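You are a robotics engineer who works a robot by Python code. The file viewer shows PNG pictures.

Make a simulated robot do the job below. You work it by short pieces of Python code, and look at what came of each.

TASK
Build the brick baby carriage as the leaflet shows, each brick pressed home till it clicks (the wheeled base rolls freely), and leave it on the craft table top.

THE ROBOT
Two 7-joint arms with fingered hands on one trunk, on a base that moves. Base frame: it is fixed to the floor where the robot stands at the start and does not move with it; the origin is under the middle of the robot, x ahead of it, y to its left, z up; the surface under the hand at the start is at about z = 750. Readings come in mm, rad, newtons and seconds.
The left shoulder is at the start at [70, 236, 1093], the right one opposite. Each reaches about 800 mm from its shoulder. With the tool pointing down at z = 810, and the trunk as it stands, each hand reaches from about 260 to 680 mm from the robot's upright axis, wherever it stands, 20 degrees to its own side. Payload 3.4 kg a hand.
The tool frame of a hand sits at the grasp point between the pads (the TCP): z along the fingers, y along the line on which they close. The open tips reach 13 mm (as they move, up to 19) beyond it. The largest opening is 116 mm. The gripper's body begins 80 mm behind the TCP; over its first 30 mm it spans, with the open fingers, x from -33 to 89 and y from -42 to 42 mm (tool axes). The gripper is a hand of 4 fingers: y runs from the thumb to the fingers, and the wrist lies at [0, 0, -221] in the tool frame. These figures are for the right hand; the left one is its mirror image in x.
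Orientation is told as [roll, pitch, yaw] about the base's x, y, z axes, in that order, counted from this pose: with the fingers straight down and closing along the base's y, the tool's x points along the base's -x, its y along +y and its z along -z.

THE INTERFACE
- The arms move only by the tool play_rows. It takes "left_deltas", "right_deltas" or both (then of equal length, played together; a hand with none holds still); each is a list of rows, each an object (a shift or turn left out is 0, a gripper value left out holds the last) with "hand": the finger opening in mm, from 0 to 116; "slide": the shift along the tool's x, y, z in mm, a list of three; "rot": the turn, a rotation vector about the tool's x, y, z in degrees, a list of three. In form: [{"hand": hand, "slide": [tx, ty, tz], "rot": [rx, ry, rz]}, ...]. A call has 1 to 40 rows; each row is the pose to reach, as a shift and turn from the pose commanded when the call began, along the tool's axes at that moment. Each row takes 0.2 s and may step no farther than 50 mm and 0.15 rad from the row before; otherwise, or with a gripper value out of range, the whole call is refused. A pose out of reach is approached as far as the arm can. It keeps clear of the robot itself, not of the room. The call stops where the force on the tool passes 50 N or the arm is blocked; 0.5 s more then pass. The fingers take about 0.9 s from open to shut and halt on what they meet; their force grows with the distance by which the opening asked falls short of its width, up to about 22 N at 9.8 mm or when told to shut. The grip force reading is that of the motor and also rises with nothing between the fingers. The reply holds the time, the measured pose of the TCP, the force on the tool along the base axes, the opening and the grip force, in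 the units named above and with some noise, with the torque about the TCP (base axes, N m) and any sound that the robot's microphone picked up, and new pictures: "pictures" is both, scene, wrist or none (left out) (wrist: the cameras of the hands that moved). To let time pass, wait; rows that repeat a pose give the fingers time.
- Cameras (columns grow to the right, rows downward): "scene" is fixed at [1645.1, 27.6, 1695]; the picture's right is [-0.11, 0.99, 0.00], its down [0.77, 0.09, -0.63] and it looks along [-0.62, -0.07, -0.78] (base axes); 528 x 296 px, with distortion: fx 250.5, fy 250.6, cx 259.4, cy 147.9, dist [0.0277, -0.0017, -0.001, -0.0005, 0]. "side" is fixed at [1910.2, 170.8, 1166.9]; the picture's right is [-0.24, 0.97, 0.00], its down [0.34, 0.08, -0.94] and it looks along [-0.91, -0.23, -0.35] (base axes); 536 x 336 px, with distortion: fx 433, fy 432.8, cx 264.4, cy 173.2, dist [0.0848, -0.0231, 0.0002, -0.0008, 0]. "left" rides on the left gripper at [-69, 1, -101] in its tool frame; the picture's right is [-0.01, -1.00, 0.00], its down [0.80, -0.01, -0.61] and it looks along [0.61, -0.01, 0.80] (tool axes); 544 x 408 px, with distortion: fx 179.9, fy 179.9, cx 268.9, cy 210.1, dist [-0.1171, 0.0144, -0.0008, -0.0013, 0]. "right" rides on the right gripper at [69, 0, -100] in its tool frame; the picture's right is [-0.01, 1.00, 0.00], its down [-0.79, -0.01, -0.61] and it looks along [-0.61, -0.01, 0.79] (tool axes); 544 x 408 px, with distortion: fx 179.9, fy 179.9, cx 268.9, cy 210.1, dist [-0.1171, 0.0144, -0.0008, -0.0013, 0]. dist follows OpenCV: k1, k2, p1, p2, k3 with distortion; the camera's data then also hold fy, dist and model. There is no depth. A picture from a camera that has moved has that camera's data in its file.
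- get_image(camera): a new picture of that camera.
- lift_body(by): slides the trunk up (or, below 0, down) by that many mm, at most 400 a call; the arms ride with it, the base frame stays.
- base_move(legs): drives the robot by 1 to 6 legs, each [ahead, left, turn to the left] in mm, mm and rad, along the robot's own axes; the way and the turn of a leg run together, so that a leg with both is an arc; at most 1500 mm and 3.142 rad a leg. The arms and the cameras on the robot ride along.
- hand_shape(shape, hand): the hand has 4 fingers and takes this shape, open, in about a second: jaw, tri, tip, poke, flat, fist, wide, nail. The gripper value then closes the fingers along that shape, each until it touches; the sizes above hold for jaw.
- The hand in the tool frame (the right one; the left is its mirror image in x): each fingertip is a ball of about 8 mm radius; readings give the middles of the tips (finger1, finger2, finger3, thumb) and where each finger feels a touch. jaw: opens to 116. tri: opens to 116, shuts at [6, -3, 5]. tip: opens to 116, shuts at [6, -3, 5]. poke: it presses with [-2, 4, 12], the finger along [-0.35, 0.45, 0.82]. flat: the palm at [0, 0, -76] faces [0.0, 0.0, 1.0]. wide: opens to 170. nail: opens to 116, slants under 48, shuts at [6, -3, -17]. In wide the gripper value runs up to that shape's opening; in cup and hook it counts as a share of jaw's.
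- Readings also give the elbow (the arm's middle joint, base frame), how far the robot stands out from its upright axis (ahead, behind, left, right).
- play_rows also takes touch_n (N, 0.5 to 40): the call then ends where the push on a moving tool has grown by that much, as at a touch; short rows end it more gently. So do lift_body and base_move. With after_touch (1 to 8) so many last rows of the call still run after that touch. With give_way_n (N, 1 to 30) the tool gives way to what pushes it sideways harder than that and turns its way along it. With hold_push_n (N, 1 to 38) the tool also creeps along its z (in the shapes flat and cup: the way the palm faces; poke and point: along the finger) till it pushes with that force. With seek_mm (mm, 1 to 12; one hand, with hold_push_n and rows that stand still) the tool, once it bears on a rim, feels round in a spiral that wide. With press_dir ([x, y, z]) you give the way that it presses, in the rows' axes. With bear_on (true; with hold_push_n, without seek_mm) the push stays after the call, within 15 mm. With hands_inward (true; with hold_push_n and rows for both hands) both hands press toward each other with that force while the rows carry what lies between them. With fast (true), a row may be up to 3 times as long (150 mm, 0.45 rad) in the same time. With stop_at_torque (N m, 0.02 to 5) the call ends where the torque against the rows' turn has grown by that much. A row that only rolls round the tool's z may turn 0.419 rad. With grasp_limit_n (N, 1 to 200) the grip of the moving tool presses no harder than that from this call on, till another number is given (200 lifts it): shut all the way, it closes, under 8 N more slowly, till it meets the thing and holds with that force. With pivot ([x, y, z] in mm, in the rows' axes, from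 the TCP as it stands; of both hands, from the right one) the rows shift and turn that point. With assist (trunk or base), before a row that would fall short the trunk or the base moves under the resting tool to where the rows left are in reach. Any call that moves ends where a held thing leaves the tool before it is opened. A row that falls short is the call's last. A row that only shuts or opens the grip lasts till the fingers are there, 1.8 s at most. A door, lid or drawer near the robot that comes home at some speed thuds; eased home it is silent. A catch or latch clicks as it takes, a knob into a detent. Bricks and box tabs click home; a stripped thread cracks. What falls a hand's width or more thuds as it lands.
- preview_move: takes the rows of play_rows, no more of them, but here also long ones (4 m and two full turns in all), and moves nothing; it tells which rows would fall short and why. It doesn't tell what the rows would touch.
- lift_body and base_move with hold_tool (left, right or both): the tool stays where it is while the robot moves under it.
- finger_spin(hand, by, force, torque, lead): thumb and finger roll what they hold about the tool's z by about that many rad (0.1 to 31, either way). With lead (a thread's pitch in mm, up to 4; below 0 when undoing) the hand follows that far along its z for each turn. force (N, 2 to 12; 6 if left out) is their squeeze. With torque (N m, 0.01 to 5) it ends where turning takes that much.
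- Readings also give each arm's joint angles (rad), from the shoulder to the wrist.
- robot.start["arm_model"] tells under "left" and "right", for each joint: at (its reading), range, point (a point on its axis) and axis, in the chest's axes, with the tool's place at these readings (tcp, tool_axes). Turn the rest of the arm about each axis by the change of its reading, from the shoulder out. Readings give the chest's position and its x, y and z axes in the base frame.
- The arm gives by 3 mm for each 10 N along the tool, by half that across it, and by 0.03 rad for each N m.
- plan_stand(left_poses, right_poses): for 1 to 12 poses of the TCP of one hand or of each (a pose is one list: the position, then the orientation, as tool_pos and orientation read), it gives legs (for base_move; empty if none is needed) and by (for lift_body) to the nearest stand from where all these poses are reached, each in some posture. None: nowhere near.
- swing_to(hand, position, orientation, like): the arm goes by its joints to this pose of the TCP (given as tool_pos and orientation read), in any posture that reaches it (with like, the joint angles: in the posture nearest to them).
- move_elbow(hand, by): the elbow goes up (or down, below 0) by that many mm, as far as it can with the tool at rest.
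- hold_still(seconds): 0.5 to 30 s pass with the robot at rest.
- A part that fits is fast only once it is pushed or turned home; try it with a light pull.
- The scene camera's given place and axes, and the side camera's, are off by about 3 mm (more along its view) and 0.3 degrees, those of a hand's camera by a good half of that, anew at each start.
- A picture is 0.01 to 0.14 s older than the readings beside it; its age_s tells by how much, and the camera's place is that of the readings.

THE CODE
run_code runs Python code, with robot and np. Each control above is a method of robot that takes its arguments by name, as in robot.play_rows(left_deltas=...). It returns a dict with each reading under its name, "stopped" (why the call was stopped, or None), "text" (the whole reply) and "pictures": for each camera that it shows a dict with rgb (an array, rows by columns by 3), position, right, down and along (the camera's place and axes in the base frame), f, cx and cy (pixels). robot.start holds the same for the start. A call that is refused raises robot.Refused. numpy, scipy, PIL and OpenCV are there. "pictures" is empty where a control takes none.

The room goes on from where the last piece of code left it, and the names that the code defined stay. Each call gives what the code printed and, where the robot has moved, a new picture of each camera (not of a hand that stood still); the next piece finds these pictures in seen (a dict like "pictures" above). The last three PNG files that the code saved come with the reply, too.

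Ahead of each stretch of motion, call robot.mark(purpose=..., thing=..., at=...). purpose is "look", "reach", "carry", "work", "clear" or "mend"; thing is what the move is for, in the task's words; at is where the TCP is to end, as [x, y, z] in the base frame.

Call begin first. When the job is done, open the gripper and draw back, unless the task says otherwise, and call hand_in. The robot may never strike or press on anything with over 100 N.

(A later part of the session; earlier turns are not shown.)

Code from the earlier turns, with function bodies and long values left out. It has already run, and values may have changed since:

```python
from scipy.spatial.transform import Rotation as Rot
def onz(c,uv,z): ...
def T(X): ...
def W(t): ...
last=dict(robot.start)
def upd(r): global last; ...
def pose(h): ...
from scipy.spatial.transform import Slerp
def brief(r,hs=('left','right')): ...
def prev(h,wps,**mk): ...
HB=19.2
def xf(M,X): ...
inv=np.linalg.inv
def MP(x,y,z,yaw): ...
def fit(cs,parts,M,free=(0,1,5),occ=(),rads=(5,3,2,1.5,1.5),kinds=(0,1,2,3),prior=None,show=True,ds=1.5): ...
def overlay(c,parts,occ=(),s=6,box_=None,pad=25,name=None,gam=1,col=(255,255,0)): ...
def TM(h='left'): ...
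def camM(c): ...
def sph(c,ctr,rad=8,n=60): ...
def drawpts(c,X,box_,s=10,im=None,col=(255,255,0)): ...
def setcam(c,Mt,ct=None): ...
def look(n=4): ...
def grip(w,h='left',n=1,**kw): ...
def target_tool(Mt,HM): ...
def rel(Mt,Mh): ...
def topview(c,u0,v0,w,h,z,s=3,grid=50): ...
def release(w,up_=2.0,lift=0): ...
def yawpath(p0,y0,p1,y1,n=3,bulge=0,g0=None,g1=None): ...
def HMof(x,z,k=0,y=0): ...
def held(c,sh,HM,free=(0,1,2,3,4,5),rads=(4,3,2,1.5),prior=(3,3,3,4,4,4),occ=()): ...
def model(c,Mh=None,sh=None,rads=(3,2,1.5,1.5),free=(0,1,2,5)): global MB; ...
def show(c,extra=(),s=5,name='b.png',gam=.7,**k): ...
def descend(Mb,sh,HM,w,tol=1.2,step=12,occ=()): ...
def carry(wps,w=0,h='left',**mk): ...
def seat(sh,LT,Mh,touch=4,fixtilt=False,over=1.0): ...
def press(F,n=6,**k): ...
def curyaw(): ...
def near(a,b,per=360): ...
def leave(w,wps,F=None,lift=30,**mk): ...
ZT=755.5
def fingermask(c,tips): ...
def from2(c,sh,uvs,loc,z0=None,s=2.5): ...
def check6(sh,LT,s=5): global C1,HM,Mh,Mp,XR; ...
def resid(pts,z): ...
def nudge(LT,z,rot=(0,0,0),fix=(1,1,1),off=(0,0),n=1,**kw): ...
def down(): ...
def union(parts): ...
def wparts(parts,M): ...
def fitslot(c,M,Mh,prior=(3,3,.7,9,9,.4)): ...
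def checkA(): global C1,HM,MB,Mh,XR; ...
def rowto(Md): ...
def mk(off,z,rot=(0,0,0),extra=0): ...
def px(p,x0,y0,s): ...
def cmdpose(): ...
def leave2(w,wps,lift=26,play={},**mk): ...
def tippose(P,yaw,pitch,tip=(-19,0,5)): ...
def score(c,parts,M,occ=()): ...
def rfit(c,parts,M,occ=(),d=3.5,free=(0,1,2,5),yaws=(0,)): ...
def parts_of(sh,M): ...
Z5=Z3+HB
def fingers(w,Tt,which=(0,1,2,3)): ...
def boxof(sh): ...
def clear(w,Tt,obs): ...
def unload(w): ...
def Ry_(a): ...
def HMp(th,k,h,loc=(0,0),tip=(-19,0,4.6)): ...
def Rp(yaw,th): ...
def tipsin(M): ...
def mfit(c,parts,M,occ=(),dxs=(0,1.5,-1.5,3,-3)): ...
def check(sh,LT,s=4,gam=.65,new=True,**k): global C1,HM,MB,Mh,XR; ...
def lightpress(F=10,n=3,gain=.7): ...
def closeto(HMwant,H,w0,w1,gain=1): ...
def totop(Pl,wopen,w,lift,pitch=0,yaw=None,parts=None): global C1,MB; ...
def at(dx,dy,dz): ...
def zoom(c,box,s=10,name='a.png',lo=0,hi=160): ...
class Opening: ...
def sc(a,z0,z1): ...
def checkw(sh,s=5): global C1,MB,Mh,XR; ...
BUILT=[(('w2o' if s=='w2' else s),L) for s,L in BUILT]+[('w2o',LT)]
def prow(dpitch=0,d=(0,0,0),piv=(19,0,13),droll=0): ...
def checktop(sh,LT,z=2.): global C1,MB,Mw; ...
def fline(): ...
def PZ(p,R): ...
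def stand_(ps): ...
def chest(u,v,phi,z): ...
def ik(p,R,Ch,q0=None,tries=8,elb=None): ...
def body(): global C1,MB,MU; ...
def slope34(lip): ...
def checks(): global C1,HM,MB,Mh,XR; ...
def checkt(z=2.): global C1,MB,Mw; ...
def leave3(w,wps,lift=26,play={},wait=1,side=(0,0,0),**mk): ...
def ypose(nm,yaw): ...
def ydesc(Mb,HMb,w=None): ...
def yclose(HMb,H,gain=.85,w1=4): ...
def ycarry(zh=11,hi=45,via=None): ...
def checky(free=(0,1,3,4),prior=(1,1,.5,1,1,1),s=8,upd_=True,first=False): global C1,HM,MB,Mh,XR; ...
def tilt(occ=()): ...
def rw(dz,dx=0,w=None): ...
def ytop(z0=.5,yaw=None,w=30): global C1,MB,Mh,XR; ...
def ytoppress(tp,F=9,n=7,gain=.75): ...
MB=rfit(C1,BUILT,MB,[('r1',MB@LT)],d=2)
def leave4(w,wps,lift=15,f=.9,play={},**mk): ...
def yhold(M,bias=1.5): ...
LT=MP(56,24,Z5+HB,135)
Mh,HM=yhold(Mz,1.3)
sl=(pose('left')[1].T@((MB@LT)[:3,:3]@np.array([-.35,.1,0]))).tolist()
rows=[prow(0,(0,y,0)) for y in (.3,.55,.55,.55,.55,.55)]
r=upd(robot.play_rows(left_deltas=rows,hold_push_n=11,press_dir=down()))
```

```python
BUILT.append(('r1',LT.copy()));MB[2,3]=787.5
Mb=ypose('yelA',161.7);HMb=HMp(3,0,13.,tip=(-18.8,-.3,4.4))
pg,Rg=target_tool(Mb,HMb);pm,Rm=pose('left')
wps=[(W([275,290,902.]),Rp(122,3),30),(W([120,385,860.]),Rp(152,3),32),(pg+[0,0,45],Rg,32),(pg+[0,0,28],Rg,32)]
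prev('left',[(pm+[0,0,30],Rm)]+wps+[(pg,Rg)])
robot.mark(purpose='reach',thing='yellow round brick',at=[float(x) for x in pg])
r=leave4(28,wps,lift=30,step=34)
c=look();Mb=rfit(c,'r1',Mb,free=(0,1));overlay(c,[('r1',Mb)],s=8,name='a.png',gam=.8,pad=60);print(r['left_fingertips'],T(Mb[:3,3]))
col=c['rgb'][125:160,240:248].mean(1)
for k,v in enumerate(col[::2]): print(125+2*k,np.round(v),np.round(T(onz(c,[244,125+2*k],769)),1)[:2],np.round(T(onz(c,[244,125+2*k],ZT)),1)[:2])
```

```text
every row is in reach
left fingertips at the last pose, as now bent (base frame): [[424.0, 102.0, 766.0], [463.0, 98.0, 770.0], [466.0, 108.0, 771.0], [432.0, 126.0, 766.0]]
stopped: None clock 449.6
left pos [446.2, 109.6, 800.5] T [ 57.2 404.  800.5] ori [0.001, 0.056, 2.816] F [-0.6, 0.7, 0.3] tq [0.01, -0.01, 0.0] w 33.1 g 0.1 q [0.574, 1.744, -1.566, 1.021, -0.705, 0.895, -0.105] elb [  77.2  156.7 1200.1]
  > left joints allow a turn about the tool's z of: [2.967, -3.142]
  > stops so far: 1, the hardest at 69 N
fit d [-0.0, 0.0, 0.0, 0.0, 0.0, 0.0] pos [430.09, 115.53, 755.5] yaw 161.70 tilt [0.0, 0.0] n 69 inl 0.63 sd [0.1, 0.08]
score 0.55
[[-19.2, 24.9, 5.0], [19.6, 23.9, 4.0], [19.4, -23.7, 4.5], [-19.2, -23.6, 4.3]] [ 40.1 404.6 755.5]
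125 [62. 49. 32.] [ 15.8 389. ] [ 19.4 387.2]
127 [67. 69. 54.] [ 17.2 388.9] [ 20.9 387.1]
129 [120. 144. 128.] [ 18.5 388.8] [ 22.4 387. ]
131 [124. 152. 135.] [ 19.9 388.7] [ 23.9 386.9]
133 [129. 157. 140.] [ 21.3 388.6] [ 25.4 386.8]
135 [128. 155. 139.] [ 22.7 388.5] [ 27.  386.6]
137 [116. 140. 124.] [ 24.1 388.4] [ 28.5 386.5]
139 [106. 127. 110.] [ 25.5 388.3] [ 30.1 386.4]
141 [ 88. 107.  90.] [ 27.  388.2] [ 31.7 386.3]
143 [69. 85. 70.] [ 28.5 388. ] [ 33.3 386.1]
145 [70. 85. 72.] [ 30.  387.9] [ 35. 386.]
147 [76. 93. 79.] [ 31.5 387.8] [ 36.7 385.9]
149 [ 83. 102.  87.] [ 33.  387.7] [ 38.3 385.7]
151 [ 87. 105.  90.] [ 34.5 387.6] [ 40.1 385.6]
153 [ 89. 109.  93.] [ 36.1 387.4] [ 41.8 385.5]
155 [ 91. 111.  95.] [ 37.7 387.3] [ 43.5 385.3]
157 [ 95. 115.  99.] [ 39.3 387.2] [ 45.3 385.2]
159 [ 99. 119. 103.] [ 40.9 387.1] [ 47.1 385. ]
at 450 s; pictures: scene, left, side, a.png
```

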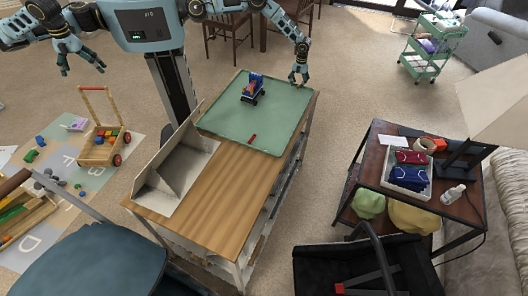

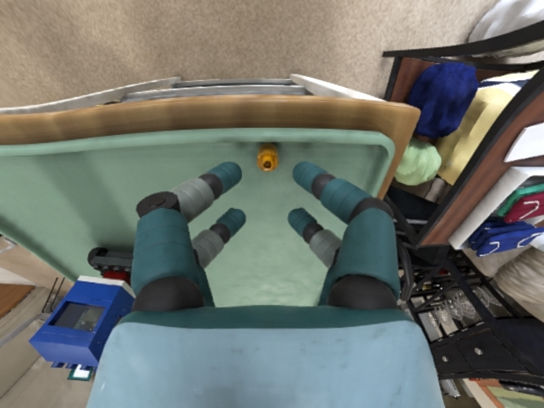

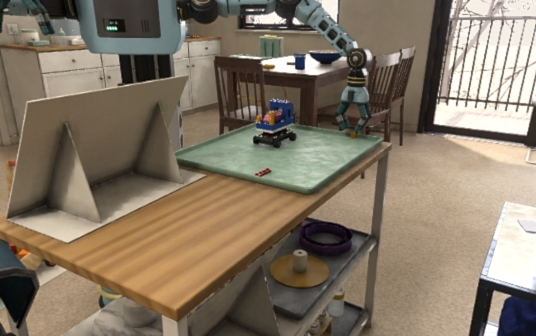

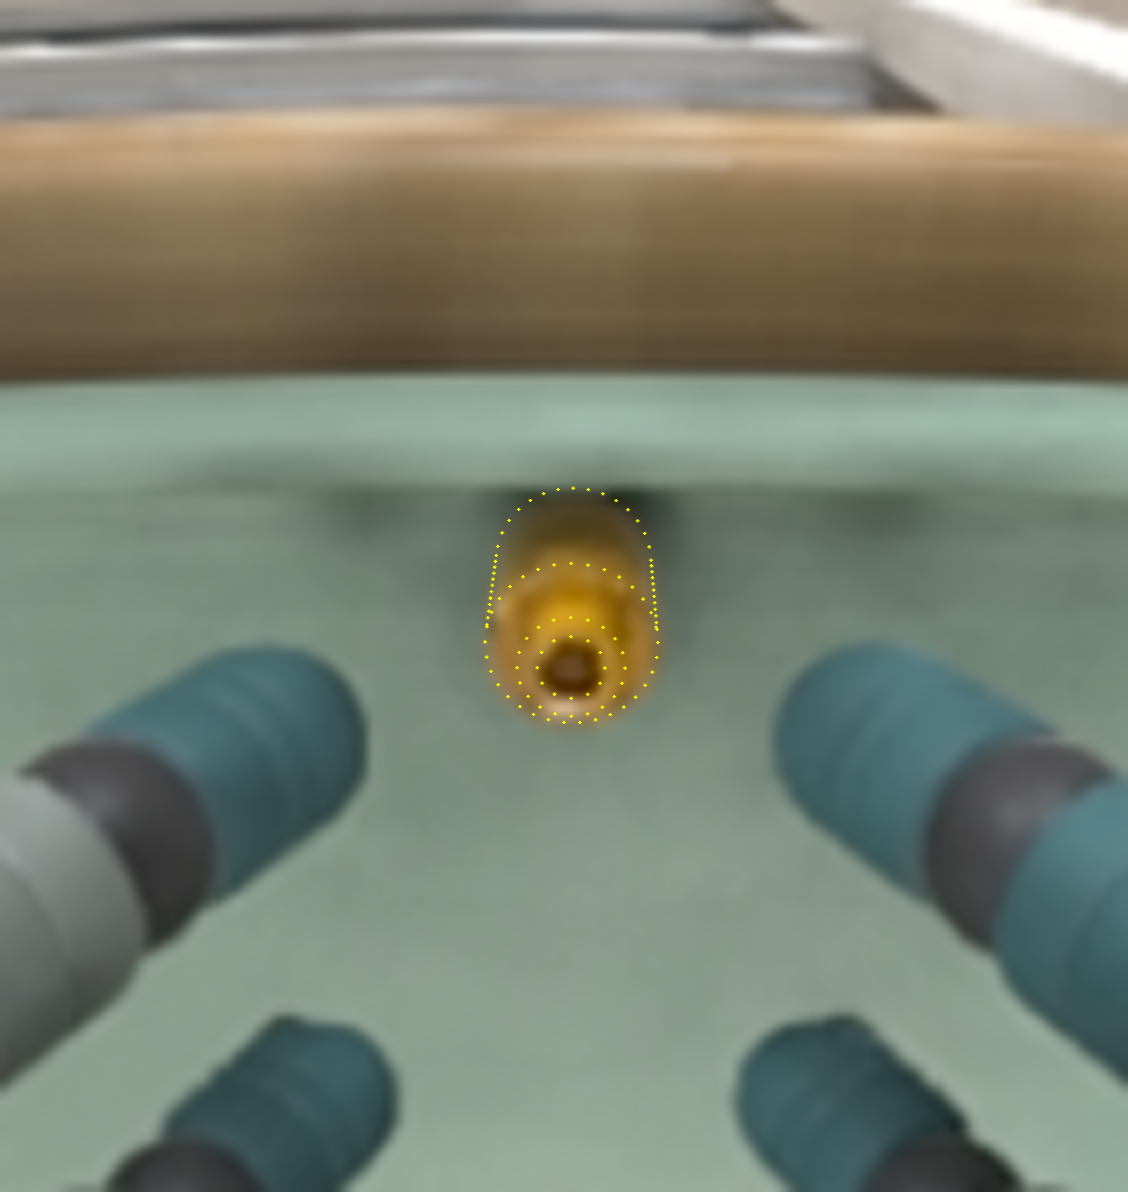

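```python
c,M,H=ydesc(Mb,HMb)
Mz=fit(c,'r1',M,free=(0,1,2),rads=(2,1.5,1.5));Hz=inv(TM())@Mz;print(Hz[:3,3],tipsin(Mz))
overlay(c,[('r1',M)],s=12,name='a.png',gam=.8,pad=30)
```

```text
stopped: None clock 450.8
left pos [446.8, 109.7, 773.2] T [ 57.8 404.3 773.2] ori [0.0, 0.054, 2.828] F [1.0, 0.2, -0.6] tq [-0.01, -0.01, 0.01] w 33.1 g 0.1 q [0.557, 1.663, -1.604, 0.948, -0.649, 0.864, -0.133] elb [  88.7  161.5 1177. ]
  > left joints allow a turn about the tool's z of: [2.793, -3.142]
  > stops so far: 1, the hardest at 69 N
fit d [-0.52, 0.84, 0.0, 0.0, 0.0, 0.0] pos [429.57, 116.37, 755.5] yaw 161.70 tilt [0.0, 0.0] n 67 inl 0.72 sd [0.08, 0.07]
fit d [0.97, -0.34, -1.77, 0.0, 0.0, 0.0] pos [430.55, 116.03, 753.73] yaw 161.70 tilt [0.0, 0.0] n 67 inl 0.77 sd [0.33, 0.13, 0.61]
in tool [-19.4  -1.   16.7] want [-19.5  -0.3  17.4]
[[  0.3  25.9  11.7]
 [-38.4  24.7  14.8]
 [-37.9 -22.9  14.3]
 [  0.6 -22.6  12.4]]
fit d [0.97, -0.34, -1.77, 0.0, 0.0, 0.0] pos [430.55, 116.03, 753.73] yaw 161.70 tilt [0.0, 0.0] n 67 inl 0.77 sd [0.33, 0.13, 0.61]
[-18.4  -1.   18.5] [[  1.3  25.9  13.4]
 [-37.3  24.7  16.5]
 [-36.9 -22.9  16. ]
 [  1.7 -22.6  14.1]]
at 451 s; pictures: scene, left, side, a.png
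```

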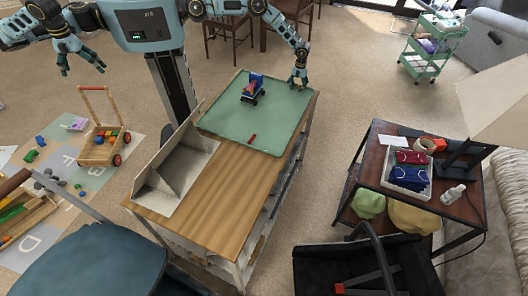

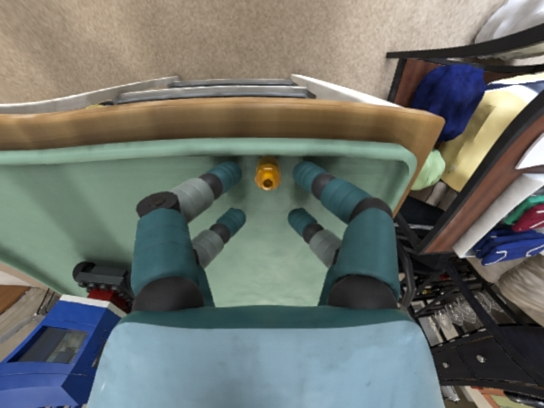

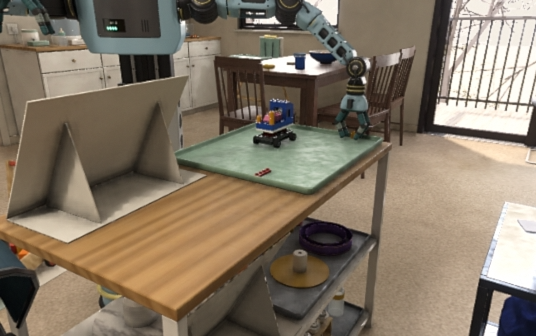

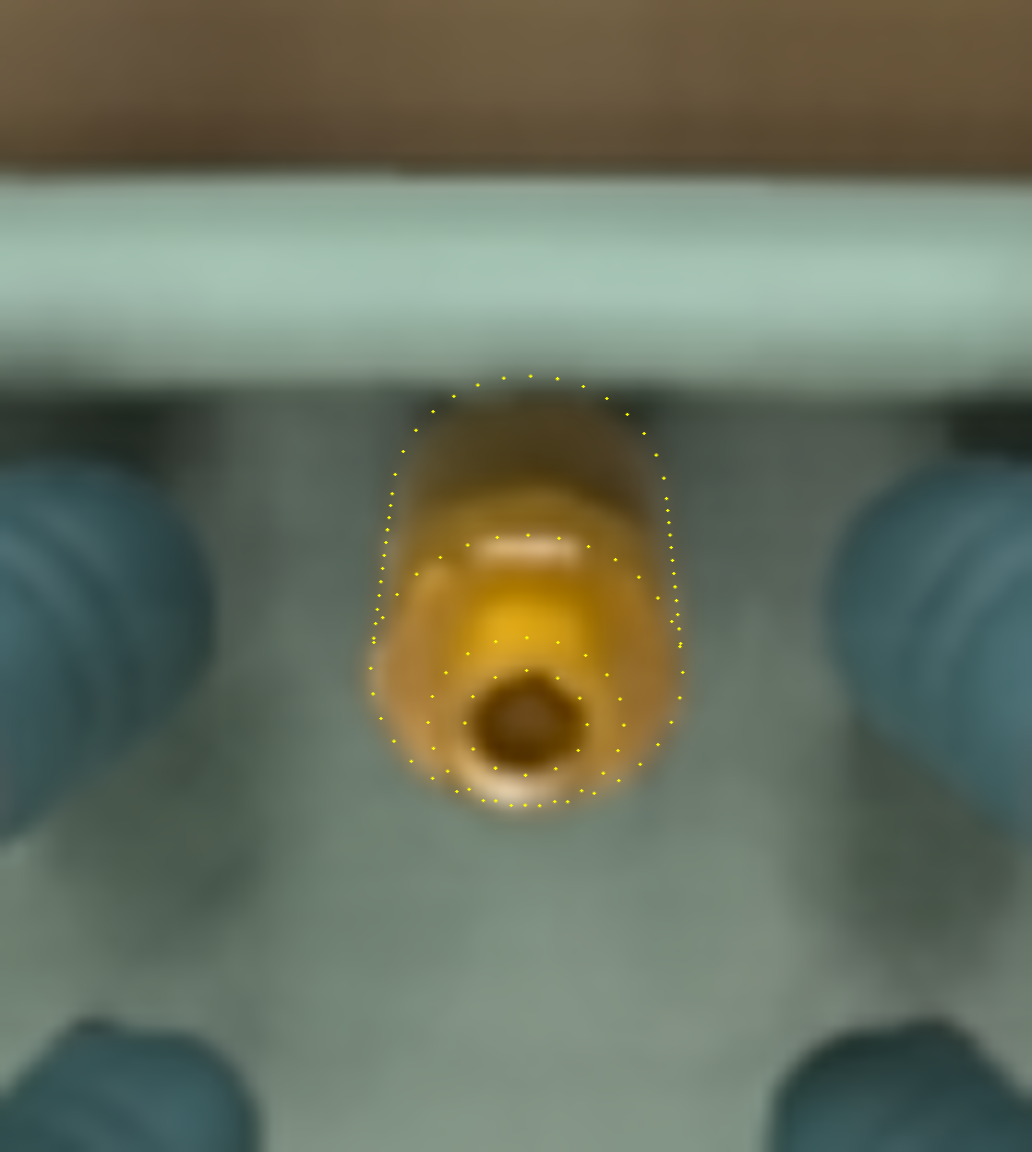

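```python
r=upd(robot.play_rows(left_deltas=[{'hand':24.},{'hand':4.}]));brief(r,('left',));print(r['left_fingertips'])
Mh,HM=yhold(M,1.0)
LT=MP(56,-24,Z5+HB,135)
if abs(HM[0,3]+19.3)<1.8 and last['left_grasp_force']>5:
    pm,Rm=pose('left');pf,Rf=at(0,0,11);sl=Slerp([0,1],Rot.from_matrix([Rm,Rf]))
    def wp(P,t):
        R=sl(t).as_matrix();return (xf(MB,np.array(P,float))-R@HM[:3,3],R)
    wps=[(pm+[0,0,20],Rm),wp((-40,140,80),.4),wp((62,62,104),.8),wp((70,-8,97),1),(at(2,0,17)[0],Rf),(pf,Rf)]
    pr_=prev('left',wps,step=34)
    robot.mark(purpose='carry',thing='yellow round brick',at=[float(x) for x in at(0,0,0)[0]])
    r=carry(wps,w=0,step=34);print(r['left_fingertips'])
    checky(first=True)
```

```text
stopped: None clock 452.4
left pos [446.9, 109.7, 773.1] T [ 57.9 404.3 773.1] ori [0.001, 0.054, 2.826] F [0.2, 1.1, 0.0] tq [0.02, 0.06, 0.01] w 10.5 g 13.6 q [0.557, 1.663, -1.604, 0.949, -0.651, 0.862, -0.131] elb [  88.7  161.5 1177. ]
  > left_mean force: [0.08, 0.05, -0.1]
  > left_touch: [[-18.1, 7.2, 4.8], -, -, [-19.9, -7.7, 4.8]]
  > right_mean force: [0.1, -0.09, 0.23]
  > left joints allow a turn about the tool's z of: [2.793, -3.142]
  > stops so far: 1, the hardest at 69 N
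[[-19.0, 13.2, 4.8], [18.3, 5.7, 2.3], [18.5, -4.1, 0.6], [-18.7, -12.5, 4.1]]
fit d [0.05, -0.9, 0.0, 0.0, 0.0, 0.0] pos [429.62, 115.48, 756.5] yaw 161.70 tilt [0.0, 0.0] n 33 inl 0.64 sd [0.1, 0.13]
[-19.1  -0.1  15.6]
[[  0.4  13.3  10.8]
 [-36.6   5.7  15.3]
 [-36.7  -4.1  17. ]
 [  0.3 -12.4  11.5]]
every row is in reach
left fingertips at the last pose, as now bent (base frame): [[579.0, -182.0, 873.0], [602.0, -213.0, 878.0], [611.0, -209.0, 879.0], [603.0, -171.0, 874.0]]
stopped: None clock 456.8
left pos [599.8, -195.4, 880.1] T [298.8 162.7 880.1] ori [0.003, 0.053, 2.013] F [-0.1, -0.6, 0.0] tq [0.04, -0.01, -0.04] w 11.0 g 22.4 q [0.499, 2.131, -1.089, 2.443, -1.557, 0.85, 0.579] elb [  64.3  106.5 1296.1]
  > left_touch: [[-18.4, 7.5, 3.4], -, -, [-19.1, -8.3, 4.0]]
  > left joints allow a turn about the tool's z of: [3.491, -2.443]
  > stops so far: 1, the hardest at 69 N
[[-18.5, 12.8, 4.7], [18.3, 5.7, 2.3], [18.5, -4.1, 0.6], [-19.2, -11.9, 3.4]]
fit d [0.26, -0.47, 0.0, 0.02, -0.06, 0.0] pos [592.34, -179.34, 863.52] yaw 115.11 tilt [0.07, -0.02] n 29 inl 0.66 sd [0.18, 0.16, 0.42, 0.44]
  in tool [-18.56, -0.18, 15.62] drot [0.06, 0.01, 0.0]
fit d [0.09, 0.02, 0.58, 0.0, 0.0, -0.01] pos [546.88, -135.13, 788.08] yaw -19.97 tilt [0.0, 0.0] n 821 inl 0.74 sd [0.02, 0.02, 0.06, 0.03]
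score 0.59
REL pos [-2.73, 0.14, 11.44] rot [0.05, -0.05, 0.08]
at 457 s; pictures: scene, left, side, a.png, b.png
```

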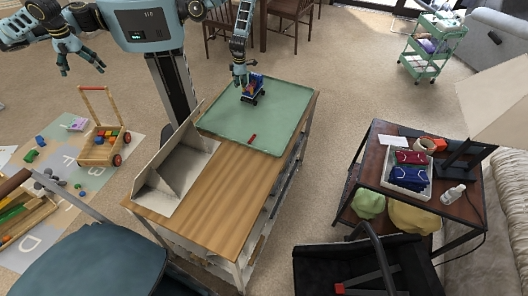

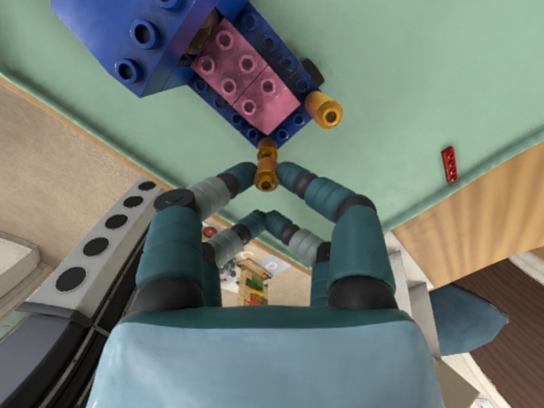

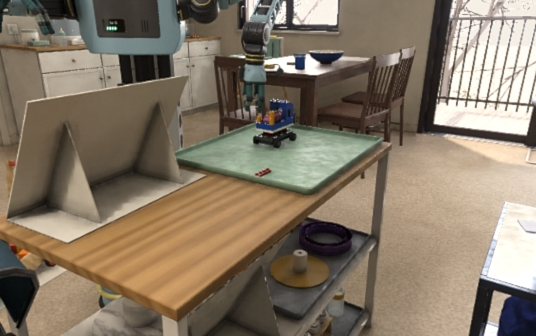

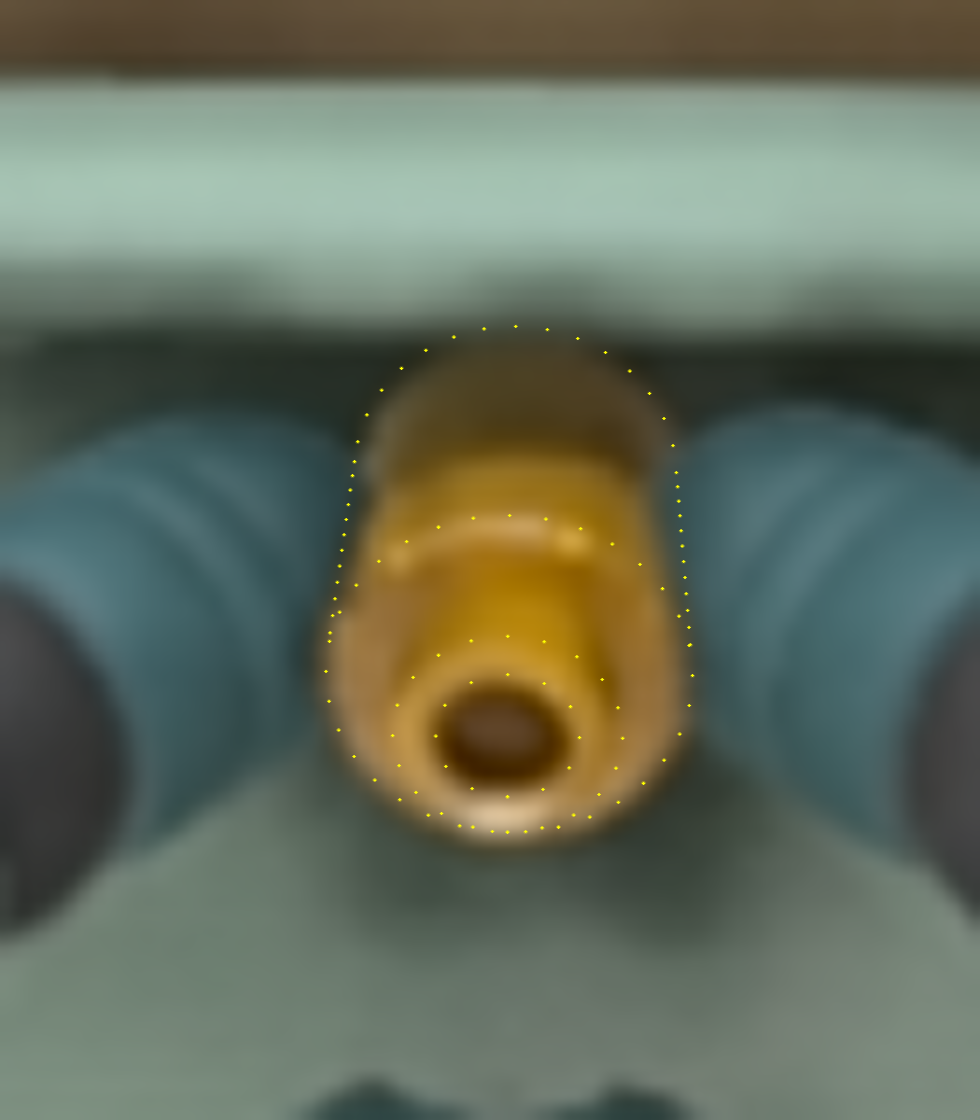

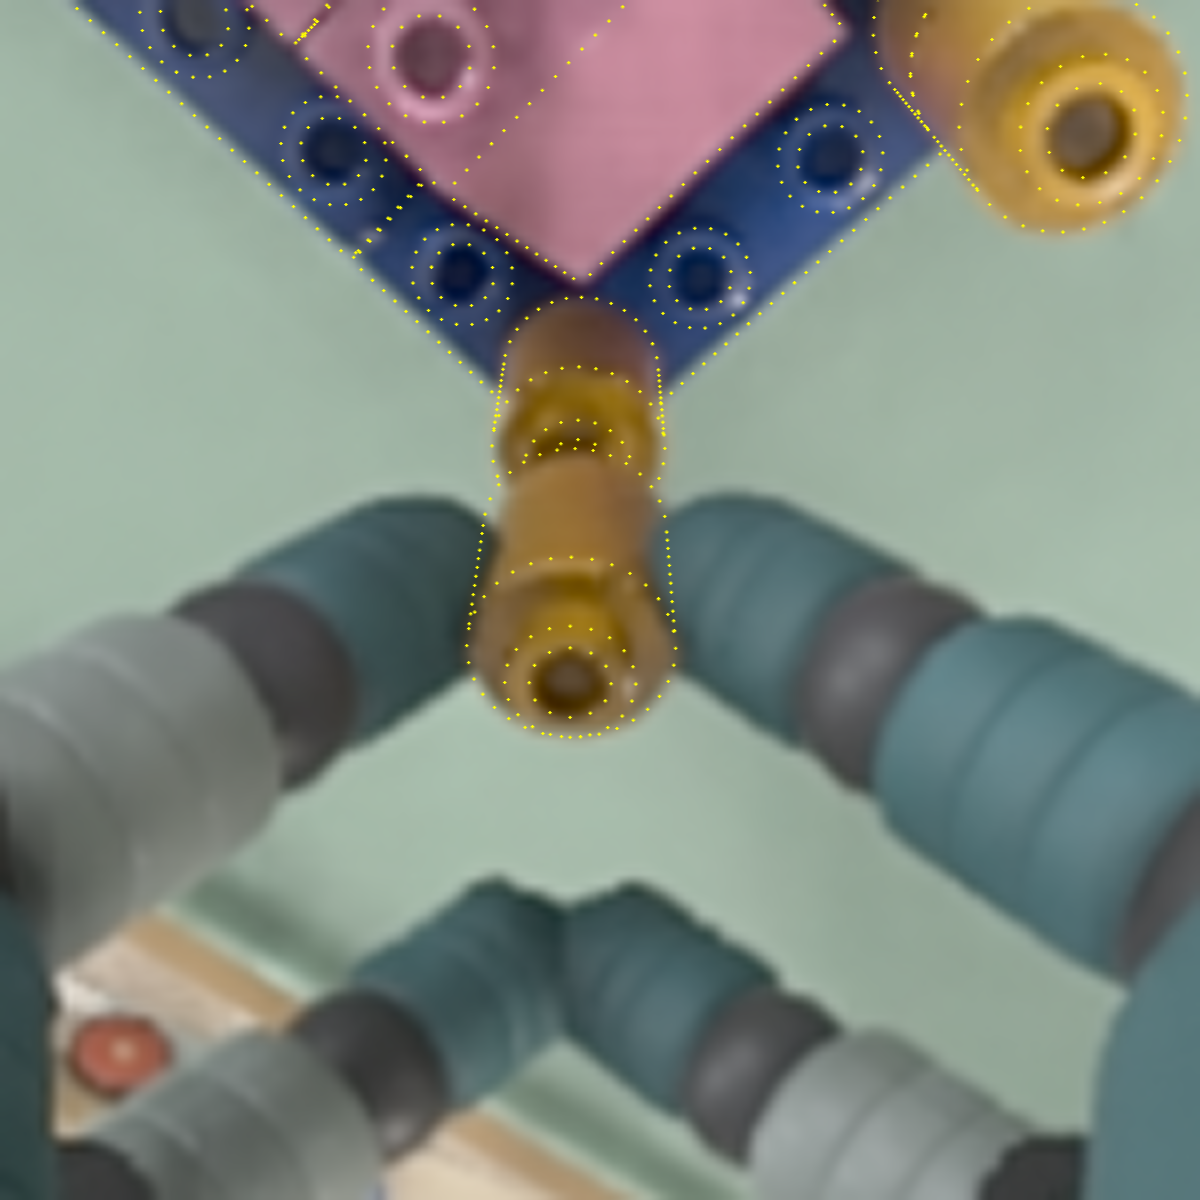

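```python
r=nudge(LT,6.3,fix=(0,0,0),off=(-.5,0),n=2)
checky(free=(0,1),upd_=False)
```

```text
nudge [-2.5 -0.2  5. ] [ 0.  0. -0.]
stopped: None clock 457.8
left pos [597.2, -190.6, 875.4] T [294.9 166.4 875.4] ori [0.003, 0.053, 2.013] F [-0.7, -0.6, -0.3] tq [0.01, -0.01, -0.02] w 11.1 g 21.4 q [0.489, 2.117, -1.1, 2.428, -1.571, 0.84, 0.578] elb [  63.4  112.1 1292. ]
  > left_touch: [[-17.7, 7.2, 3.0], -, -, [-18.5, -7.5, 3.8]]
  > left joints allow a turn about the tool's z of: [3.491, -2.443]
  > stops so far: 1, the hardest at 69 N
fit d [0.0, -0.05, 0.0, 0.0, 0.0, 0.0] pos [589.74, -174.59, 858.82] yaw 115.11 tilt [0.07, -0.02] n 30 inl 0.71 sd [0.12, 0.1]
  in tool [-18.51, -0.16, 15.62] drot [0.0, 0.0, -0.0]
fit d [-0.08, 0.02, 0.01, 0.0, 0.0, -0.0] pos [544.75, -133.5, 788.74] yaw -19.95 tilt [0.0, 0.0] n 889 inl 0.72 sd [0.02, 0.02, 0.06, 0.03]
  score 0.57
REL pos [0.29, -0.74, 6.08] rot [0.05, -0.05, 0.07]
at 458 s; pictures: scene, left, side, b.png
```

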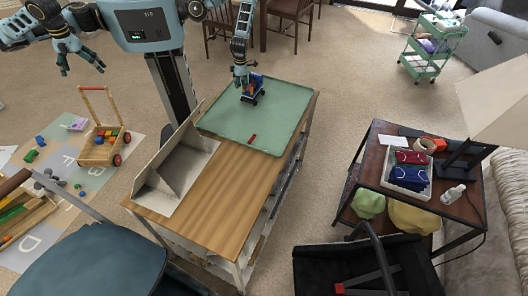

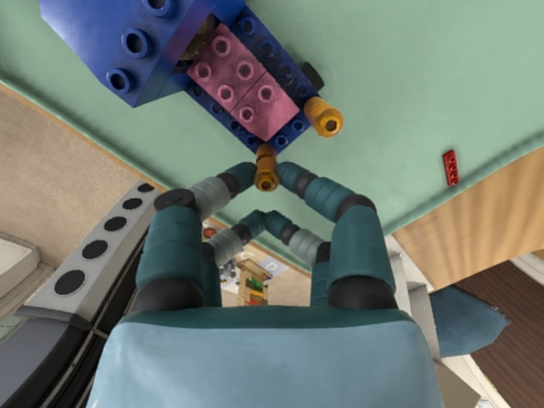

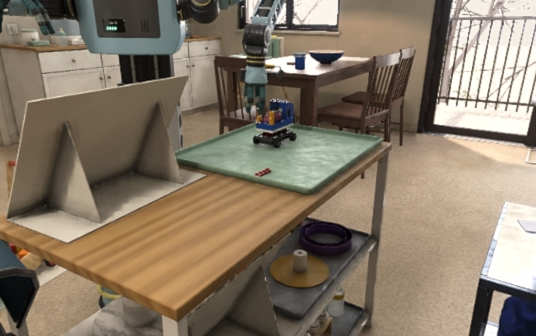

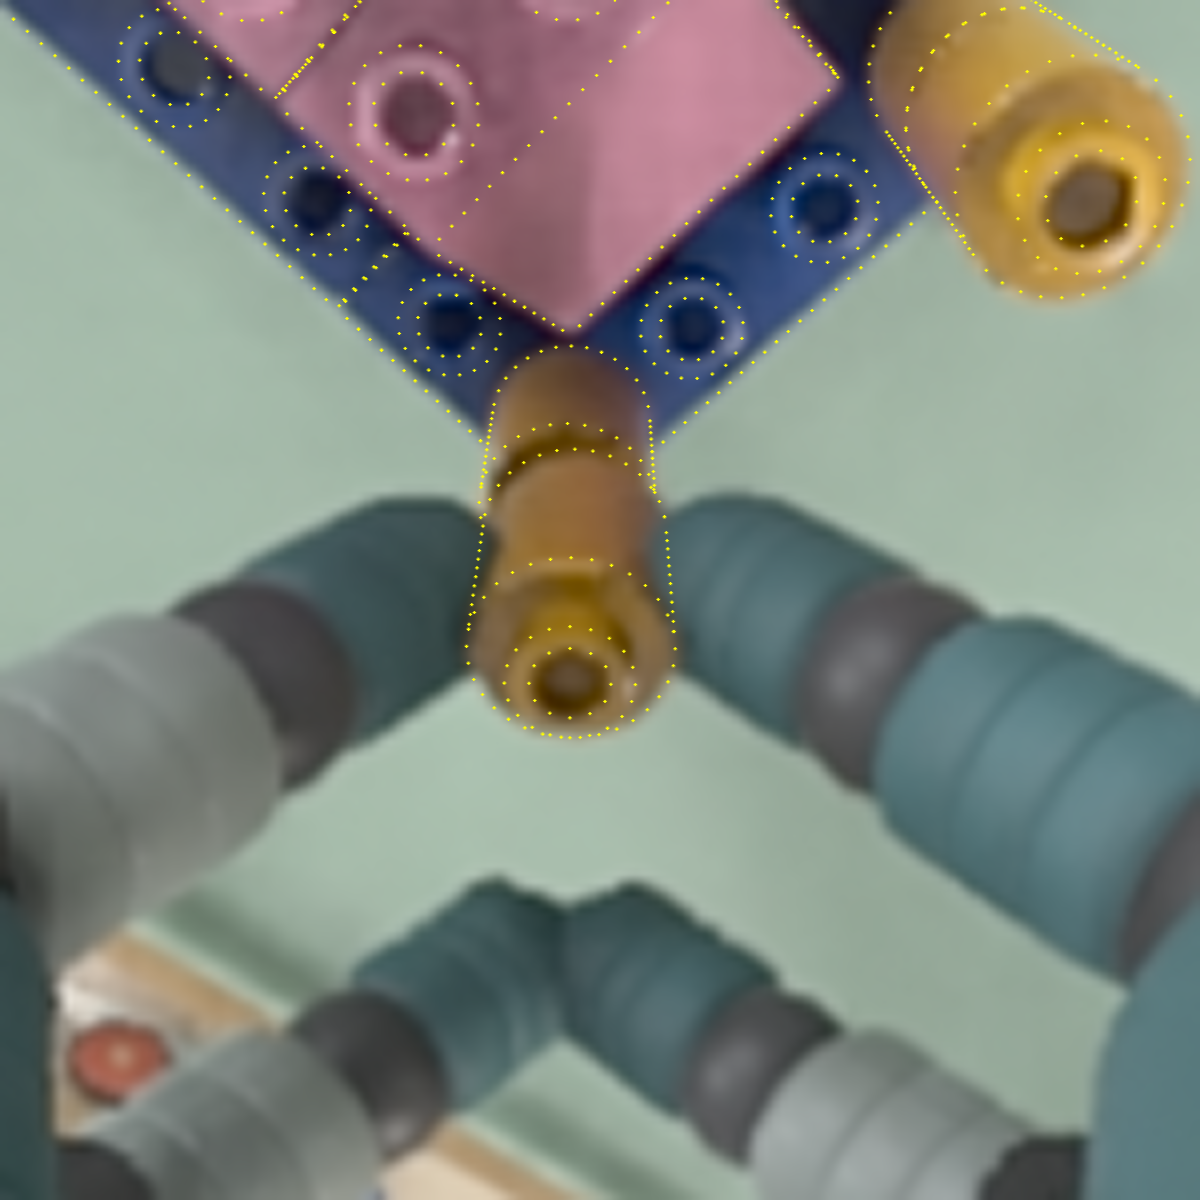

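```python
r=nudge(LT,4.9,fix=(0,0,0),off=(-.2,-.1),n=1)
checky(free=(0,1),upd_=False)
```

```text
nudge [0.4 0.6 1.2] [ 0.  0. -0.]
stopped: None clock 458.3
left pos [598.0, -190.9, 873.4] T [295.7 166.4 873.4] ori [0.003, 0.053, 2.013] F [-0.9, 0.4, -0.3] tq [0.01, 0.02, 0.01] w 11.1 g 21.9 q [0.487, 2.115, -1.101, 2.429, -1.576, 0.838, 0.581] elb [  62.7  113.9 1295.1]
  > left_touch: [[-18.2, 8.6, 4.1], -, -, [-18.7, -7.9, 4.3]]
  > left joints allow a turn about the tool's z of: [3.491, -2.269]
  > stops so far: 1, the hardest at 69 N
fit d [-0.04, -0.06, 0.0, 0.0, 0.0, 0.0] pos [590.5, -174.9, 856.82] yaw 115.11 tilt [0.07, -0.02] n 31 inl 0.70 sd [0.12, 0.11]
  in tool [-18.52, -0.12, 15.62] drot [0.0, 0.0, -0.0]
fit d [-0.03, 0.0, -0.01, 0.0, 0.0, -0.01] pos [545.64, -133.11, 787.52] yaw -19.96 tilt [0.0, 0.0] n 884 inl 0.70 sd [0.02, 0.02, 0.05, 0.03]
  score 0.56
REL pos [-0.28, -0.34, 5.3] rot [0.05, -0.05, 0.08]
at 458 s; pictures: scene, side, b.png
```

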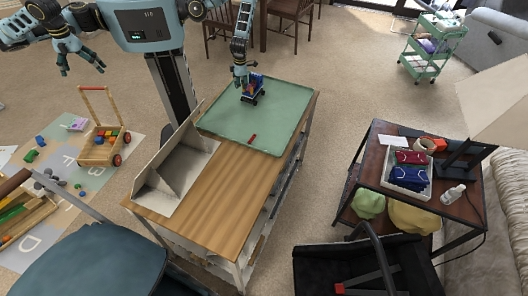

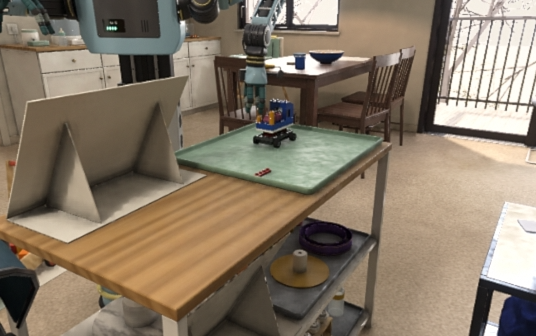

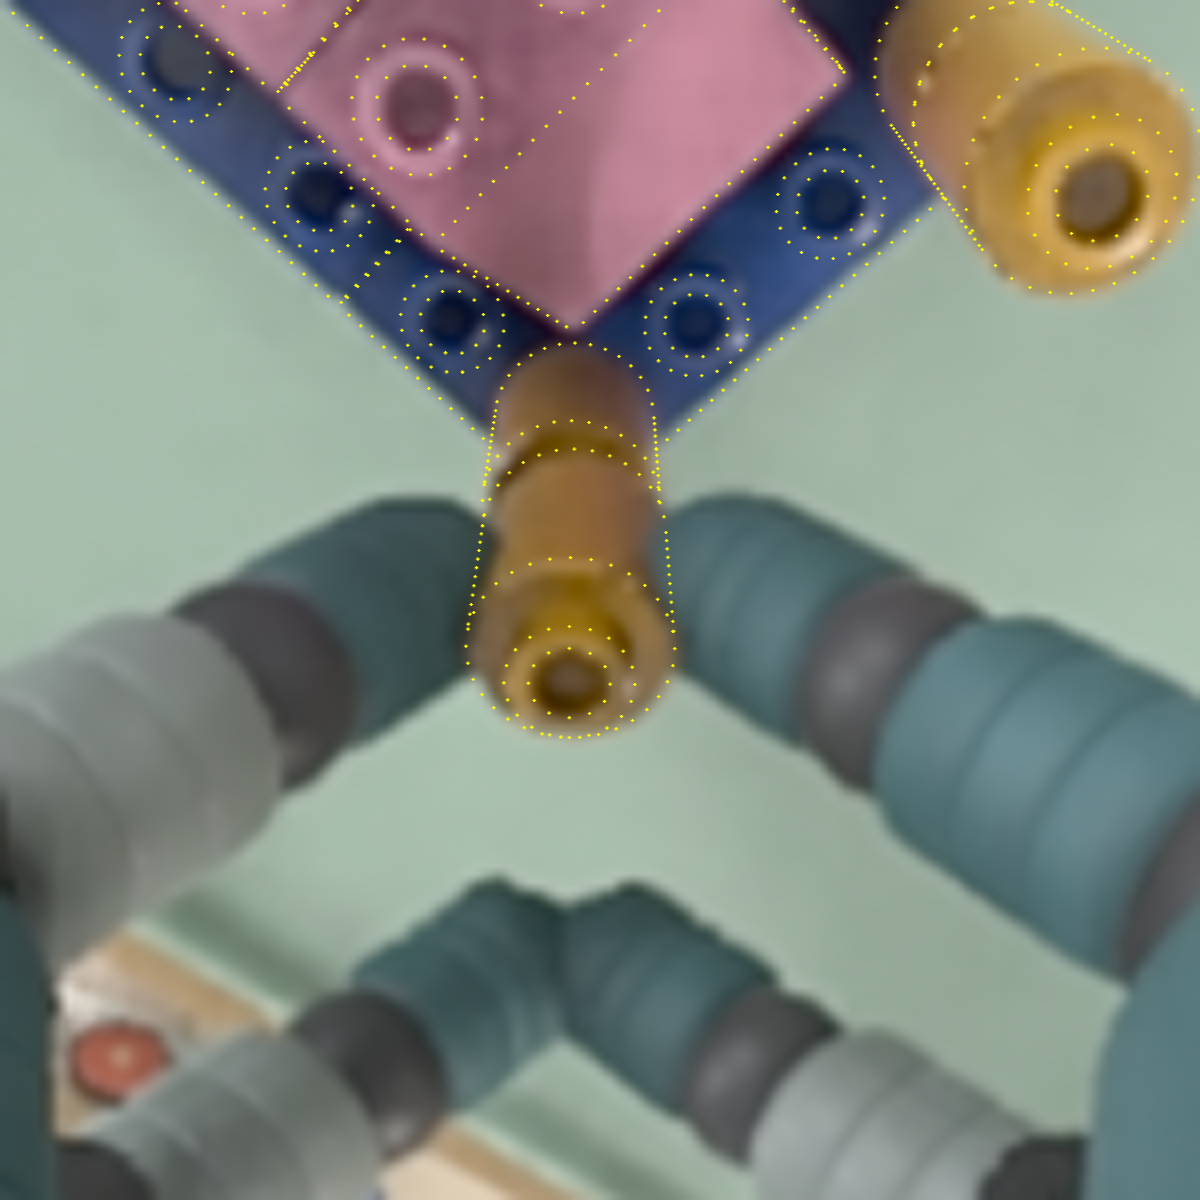

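```python
robot.mark(purpose='work',thing='yellow round brick',at=[float(x) for x in at(0,0,0)[0]])
d0=LT[:3,:3]@np.array([0,.25,0])
rows=[prow(0,d0+[0,y,0]) for y in (0,0,0,.15,.3,.45,.45,.45,.45,.45,.45)]
r=upd(robot.play_rows(left_deltas=rows,hold_push_n=10.5,press_dir=down()));brief(r,('left',))
checky(free=(0,1,2,3,4),prior=(1,1,.8,2.5,2.5,1));fline();M6=tilt([('r1',Mh)]);print(tipsin(MB@LT))
```

```text
stopped: None clock 460.8
left pos [597.1, -191.3, 868.1] T [295.  165.7 868.1] ori [0.002, 0.053, 2.012] F [-0.8, 0.6, 5.1] tq [0.09, 0.05, 0.02] w 12.0 g 22.1 q [0.475, 2.1, -1.11, 2.421, -1.604, 0.827, 0.597] elb [  65.9  114.4 1288.8]
  > left_mean force: [-0.08, -0.45, 7.15]
  > left_touch: [[-18.2, 7.8, 4.3], -, -, [-19.3, -9.5, 3.6]]
  > right_mean force: [0.05, 0.19, -0.14]
  > left joints allow a turn about the tool's z of: [3.491, -2.269]
  > stops so far: 1, the hardest at 69 N
fit d [0.88, 0.1, 0.16, -0.28, 2.09, 0.0] pos [590.56, -175.13, 851.68] yaw 115.05 tilt [2.11, 0.24] n 22 inl 0.77 sd [0.26, 0.25, 0.35, 0.73, 0.81]
  in tool [-18.26, -1.02, 15.47] drot [-2.01, -0.64, -0.11]
fit d [-0.05, 0.02, 0.02, 0.0, 0.0, -0.02] pos [545.96, -133.57, 788.14] yaw -19.85 tilt [0.0, 0.0] n 906 inl 0.71 sd [0.02, 0.02, 0.05, 0.03]
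  score 0.57
REL pos [-0.0, -0.08, -0.46] rot [2.01, -0.68, -0.09]
F carriage [-1.   0.3  5.1] line at TCP height x 52.5 y -23.7
carriage tilt [ 0.2  0.2 -0.1]
[[  2.   12.3  12.1]
 [-35.8   6.5  14.6]
 [-35.9  -3.3  16.3]
 [  1.5 -11.8  10.9]]
at 461 s; pictures: scene, left, side, b.png
```

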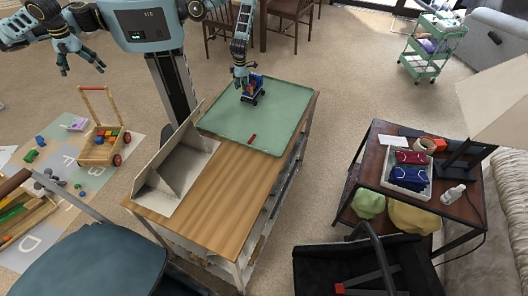

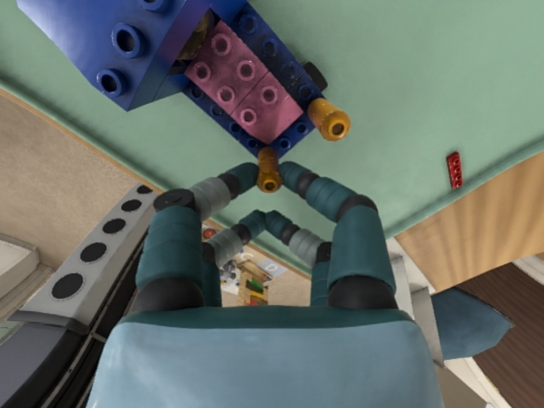

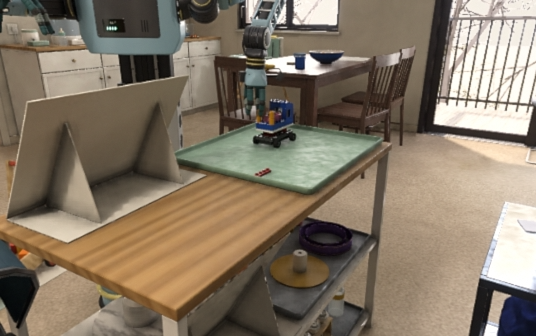

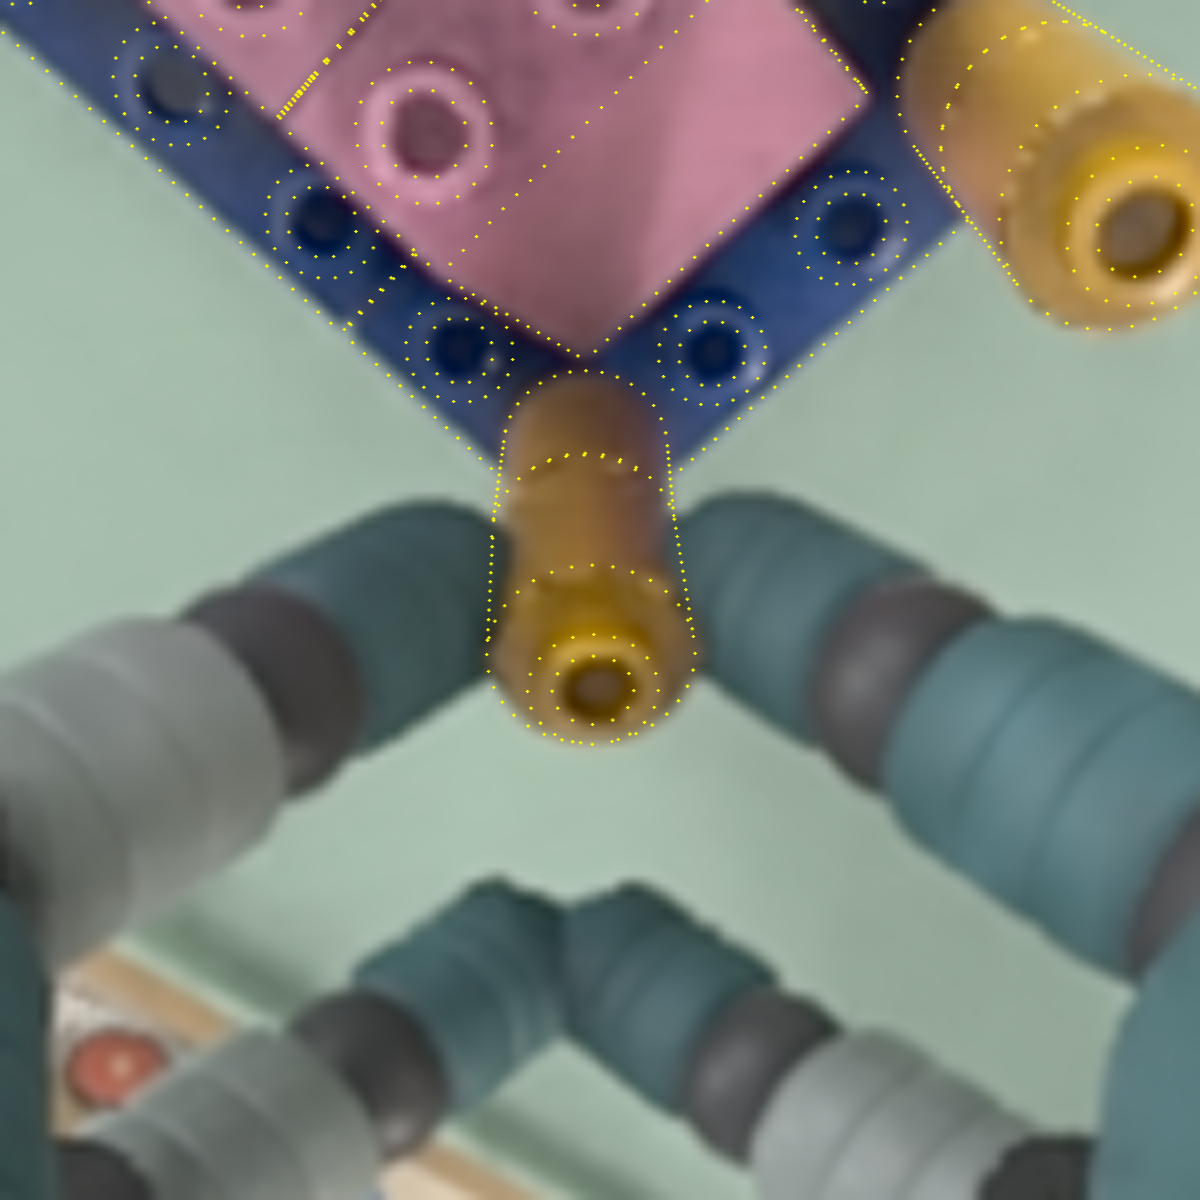

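```python
d0=LT[:3,:3]@np.array([0.1,.4,0])
r=upd(robot.play_rows(left_deltas=[prow(0,d0*k) for k in (.3,.6,1,1,1,1)],hold_push_n=10.5,press_dir=down()));brief(r,('left',))
checky(free=(0,1,2,3,4),prior=(1,1,.8,2.5,2.5,1));fline();M6=tilt([('r1',Mh)]);print(tipsin(MB@LT))
```

```text
stopped: None clock 462.2
left pos [598.2, -191.2, 868.3] T [296.  166.1 868.3] ori [0.003, 0.049, 2.013] F [-0.2, -0.1, 9.8] tq [0.2, 0.02, -0.04] w 12.0 g 21.3 q [0.471, 2.096, -1.11, 2.423, -1.613, 0.826, 0.606] elb [  65.9  118.9 1289.7]
  > left_mean force: [-0.09, -0.24, 9.71]
  > left_touch: [[-17.5, 7.1, 2.9], -, -, [-19.2, -9.5, 4.2]]
  > right_mean force: [-0.07, -0.07, -0.2]
  > left joints allow a turn about the tool's z of: [3.491, -2.269]
  > stops so far: 1, the hardest at 69 N
fit d [0.11, -0.08, 0.09, 0.04, 0.5, 0.0] pos [591.71, -175.07, 852.04] yaw 115.09 tilt [2.76, 0.01] n 22 inl 0.76 sd [0.27, 0.26, 0.35, 0.72, 0.78]
  in tool [-18.13, -1.08, 15.39] drot [-0.43, -0.25, -0.02]
fit d [-0.03, 0.01, 0.04, 0.0, 0.0, -0.01] pos [547.17, -133.31, 789.01] yaw -19.81 tilt [0.0, 0.0] n 864 inl 0.76 sd [0.02, 0.02, 0.05, 0.03]
  score 0.59
REL pos [-0.18, 0.1, -0.97] rot [2.5, -1.16, -0.07]
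F carriage [-0.2 -0.2  9.8] line at TCP height x 58.8 y -18.7
carriage tilt [ 0.1  0.4 -0.1]
[[  1.9  12.5  11.6]
 [-35.9   6.7  13.9]
 [-36.   -3.1  15.6]
 [  1.4 -11.6  10.3]]
at 462 s; pictures: scene, side, b.png
```

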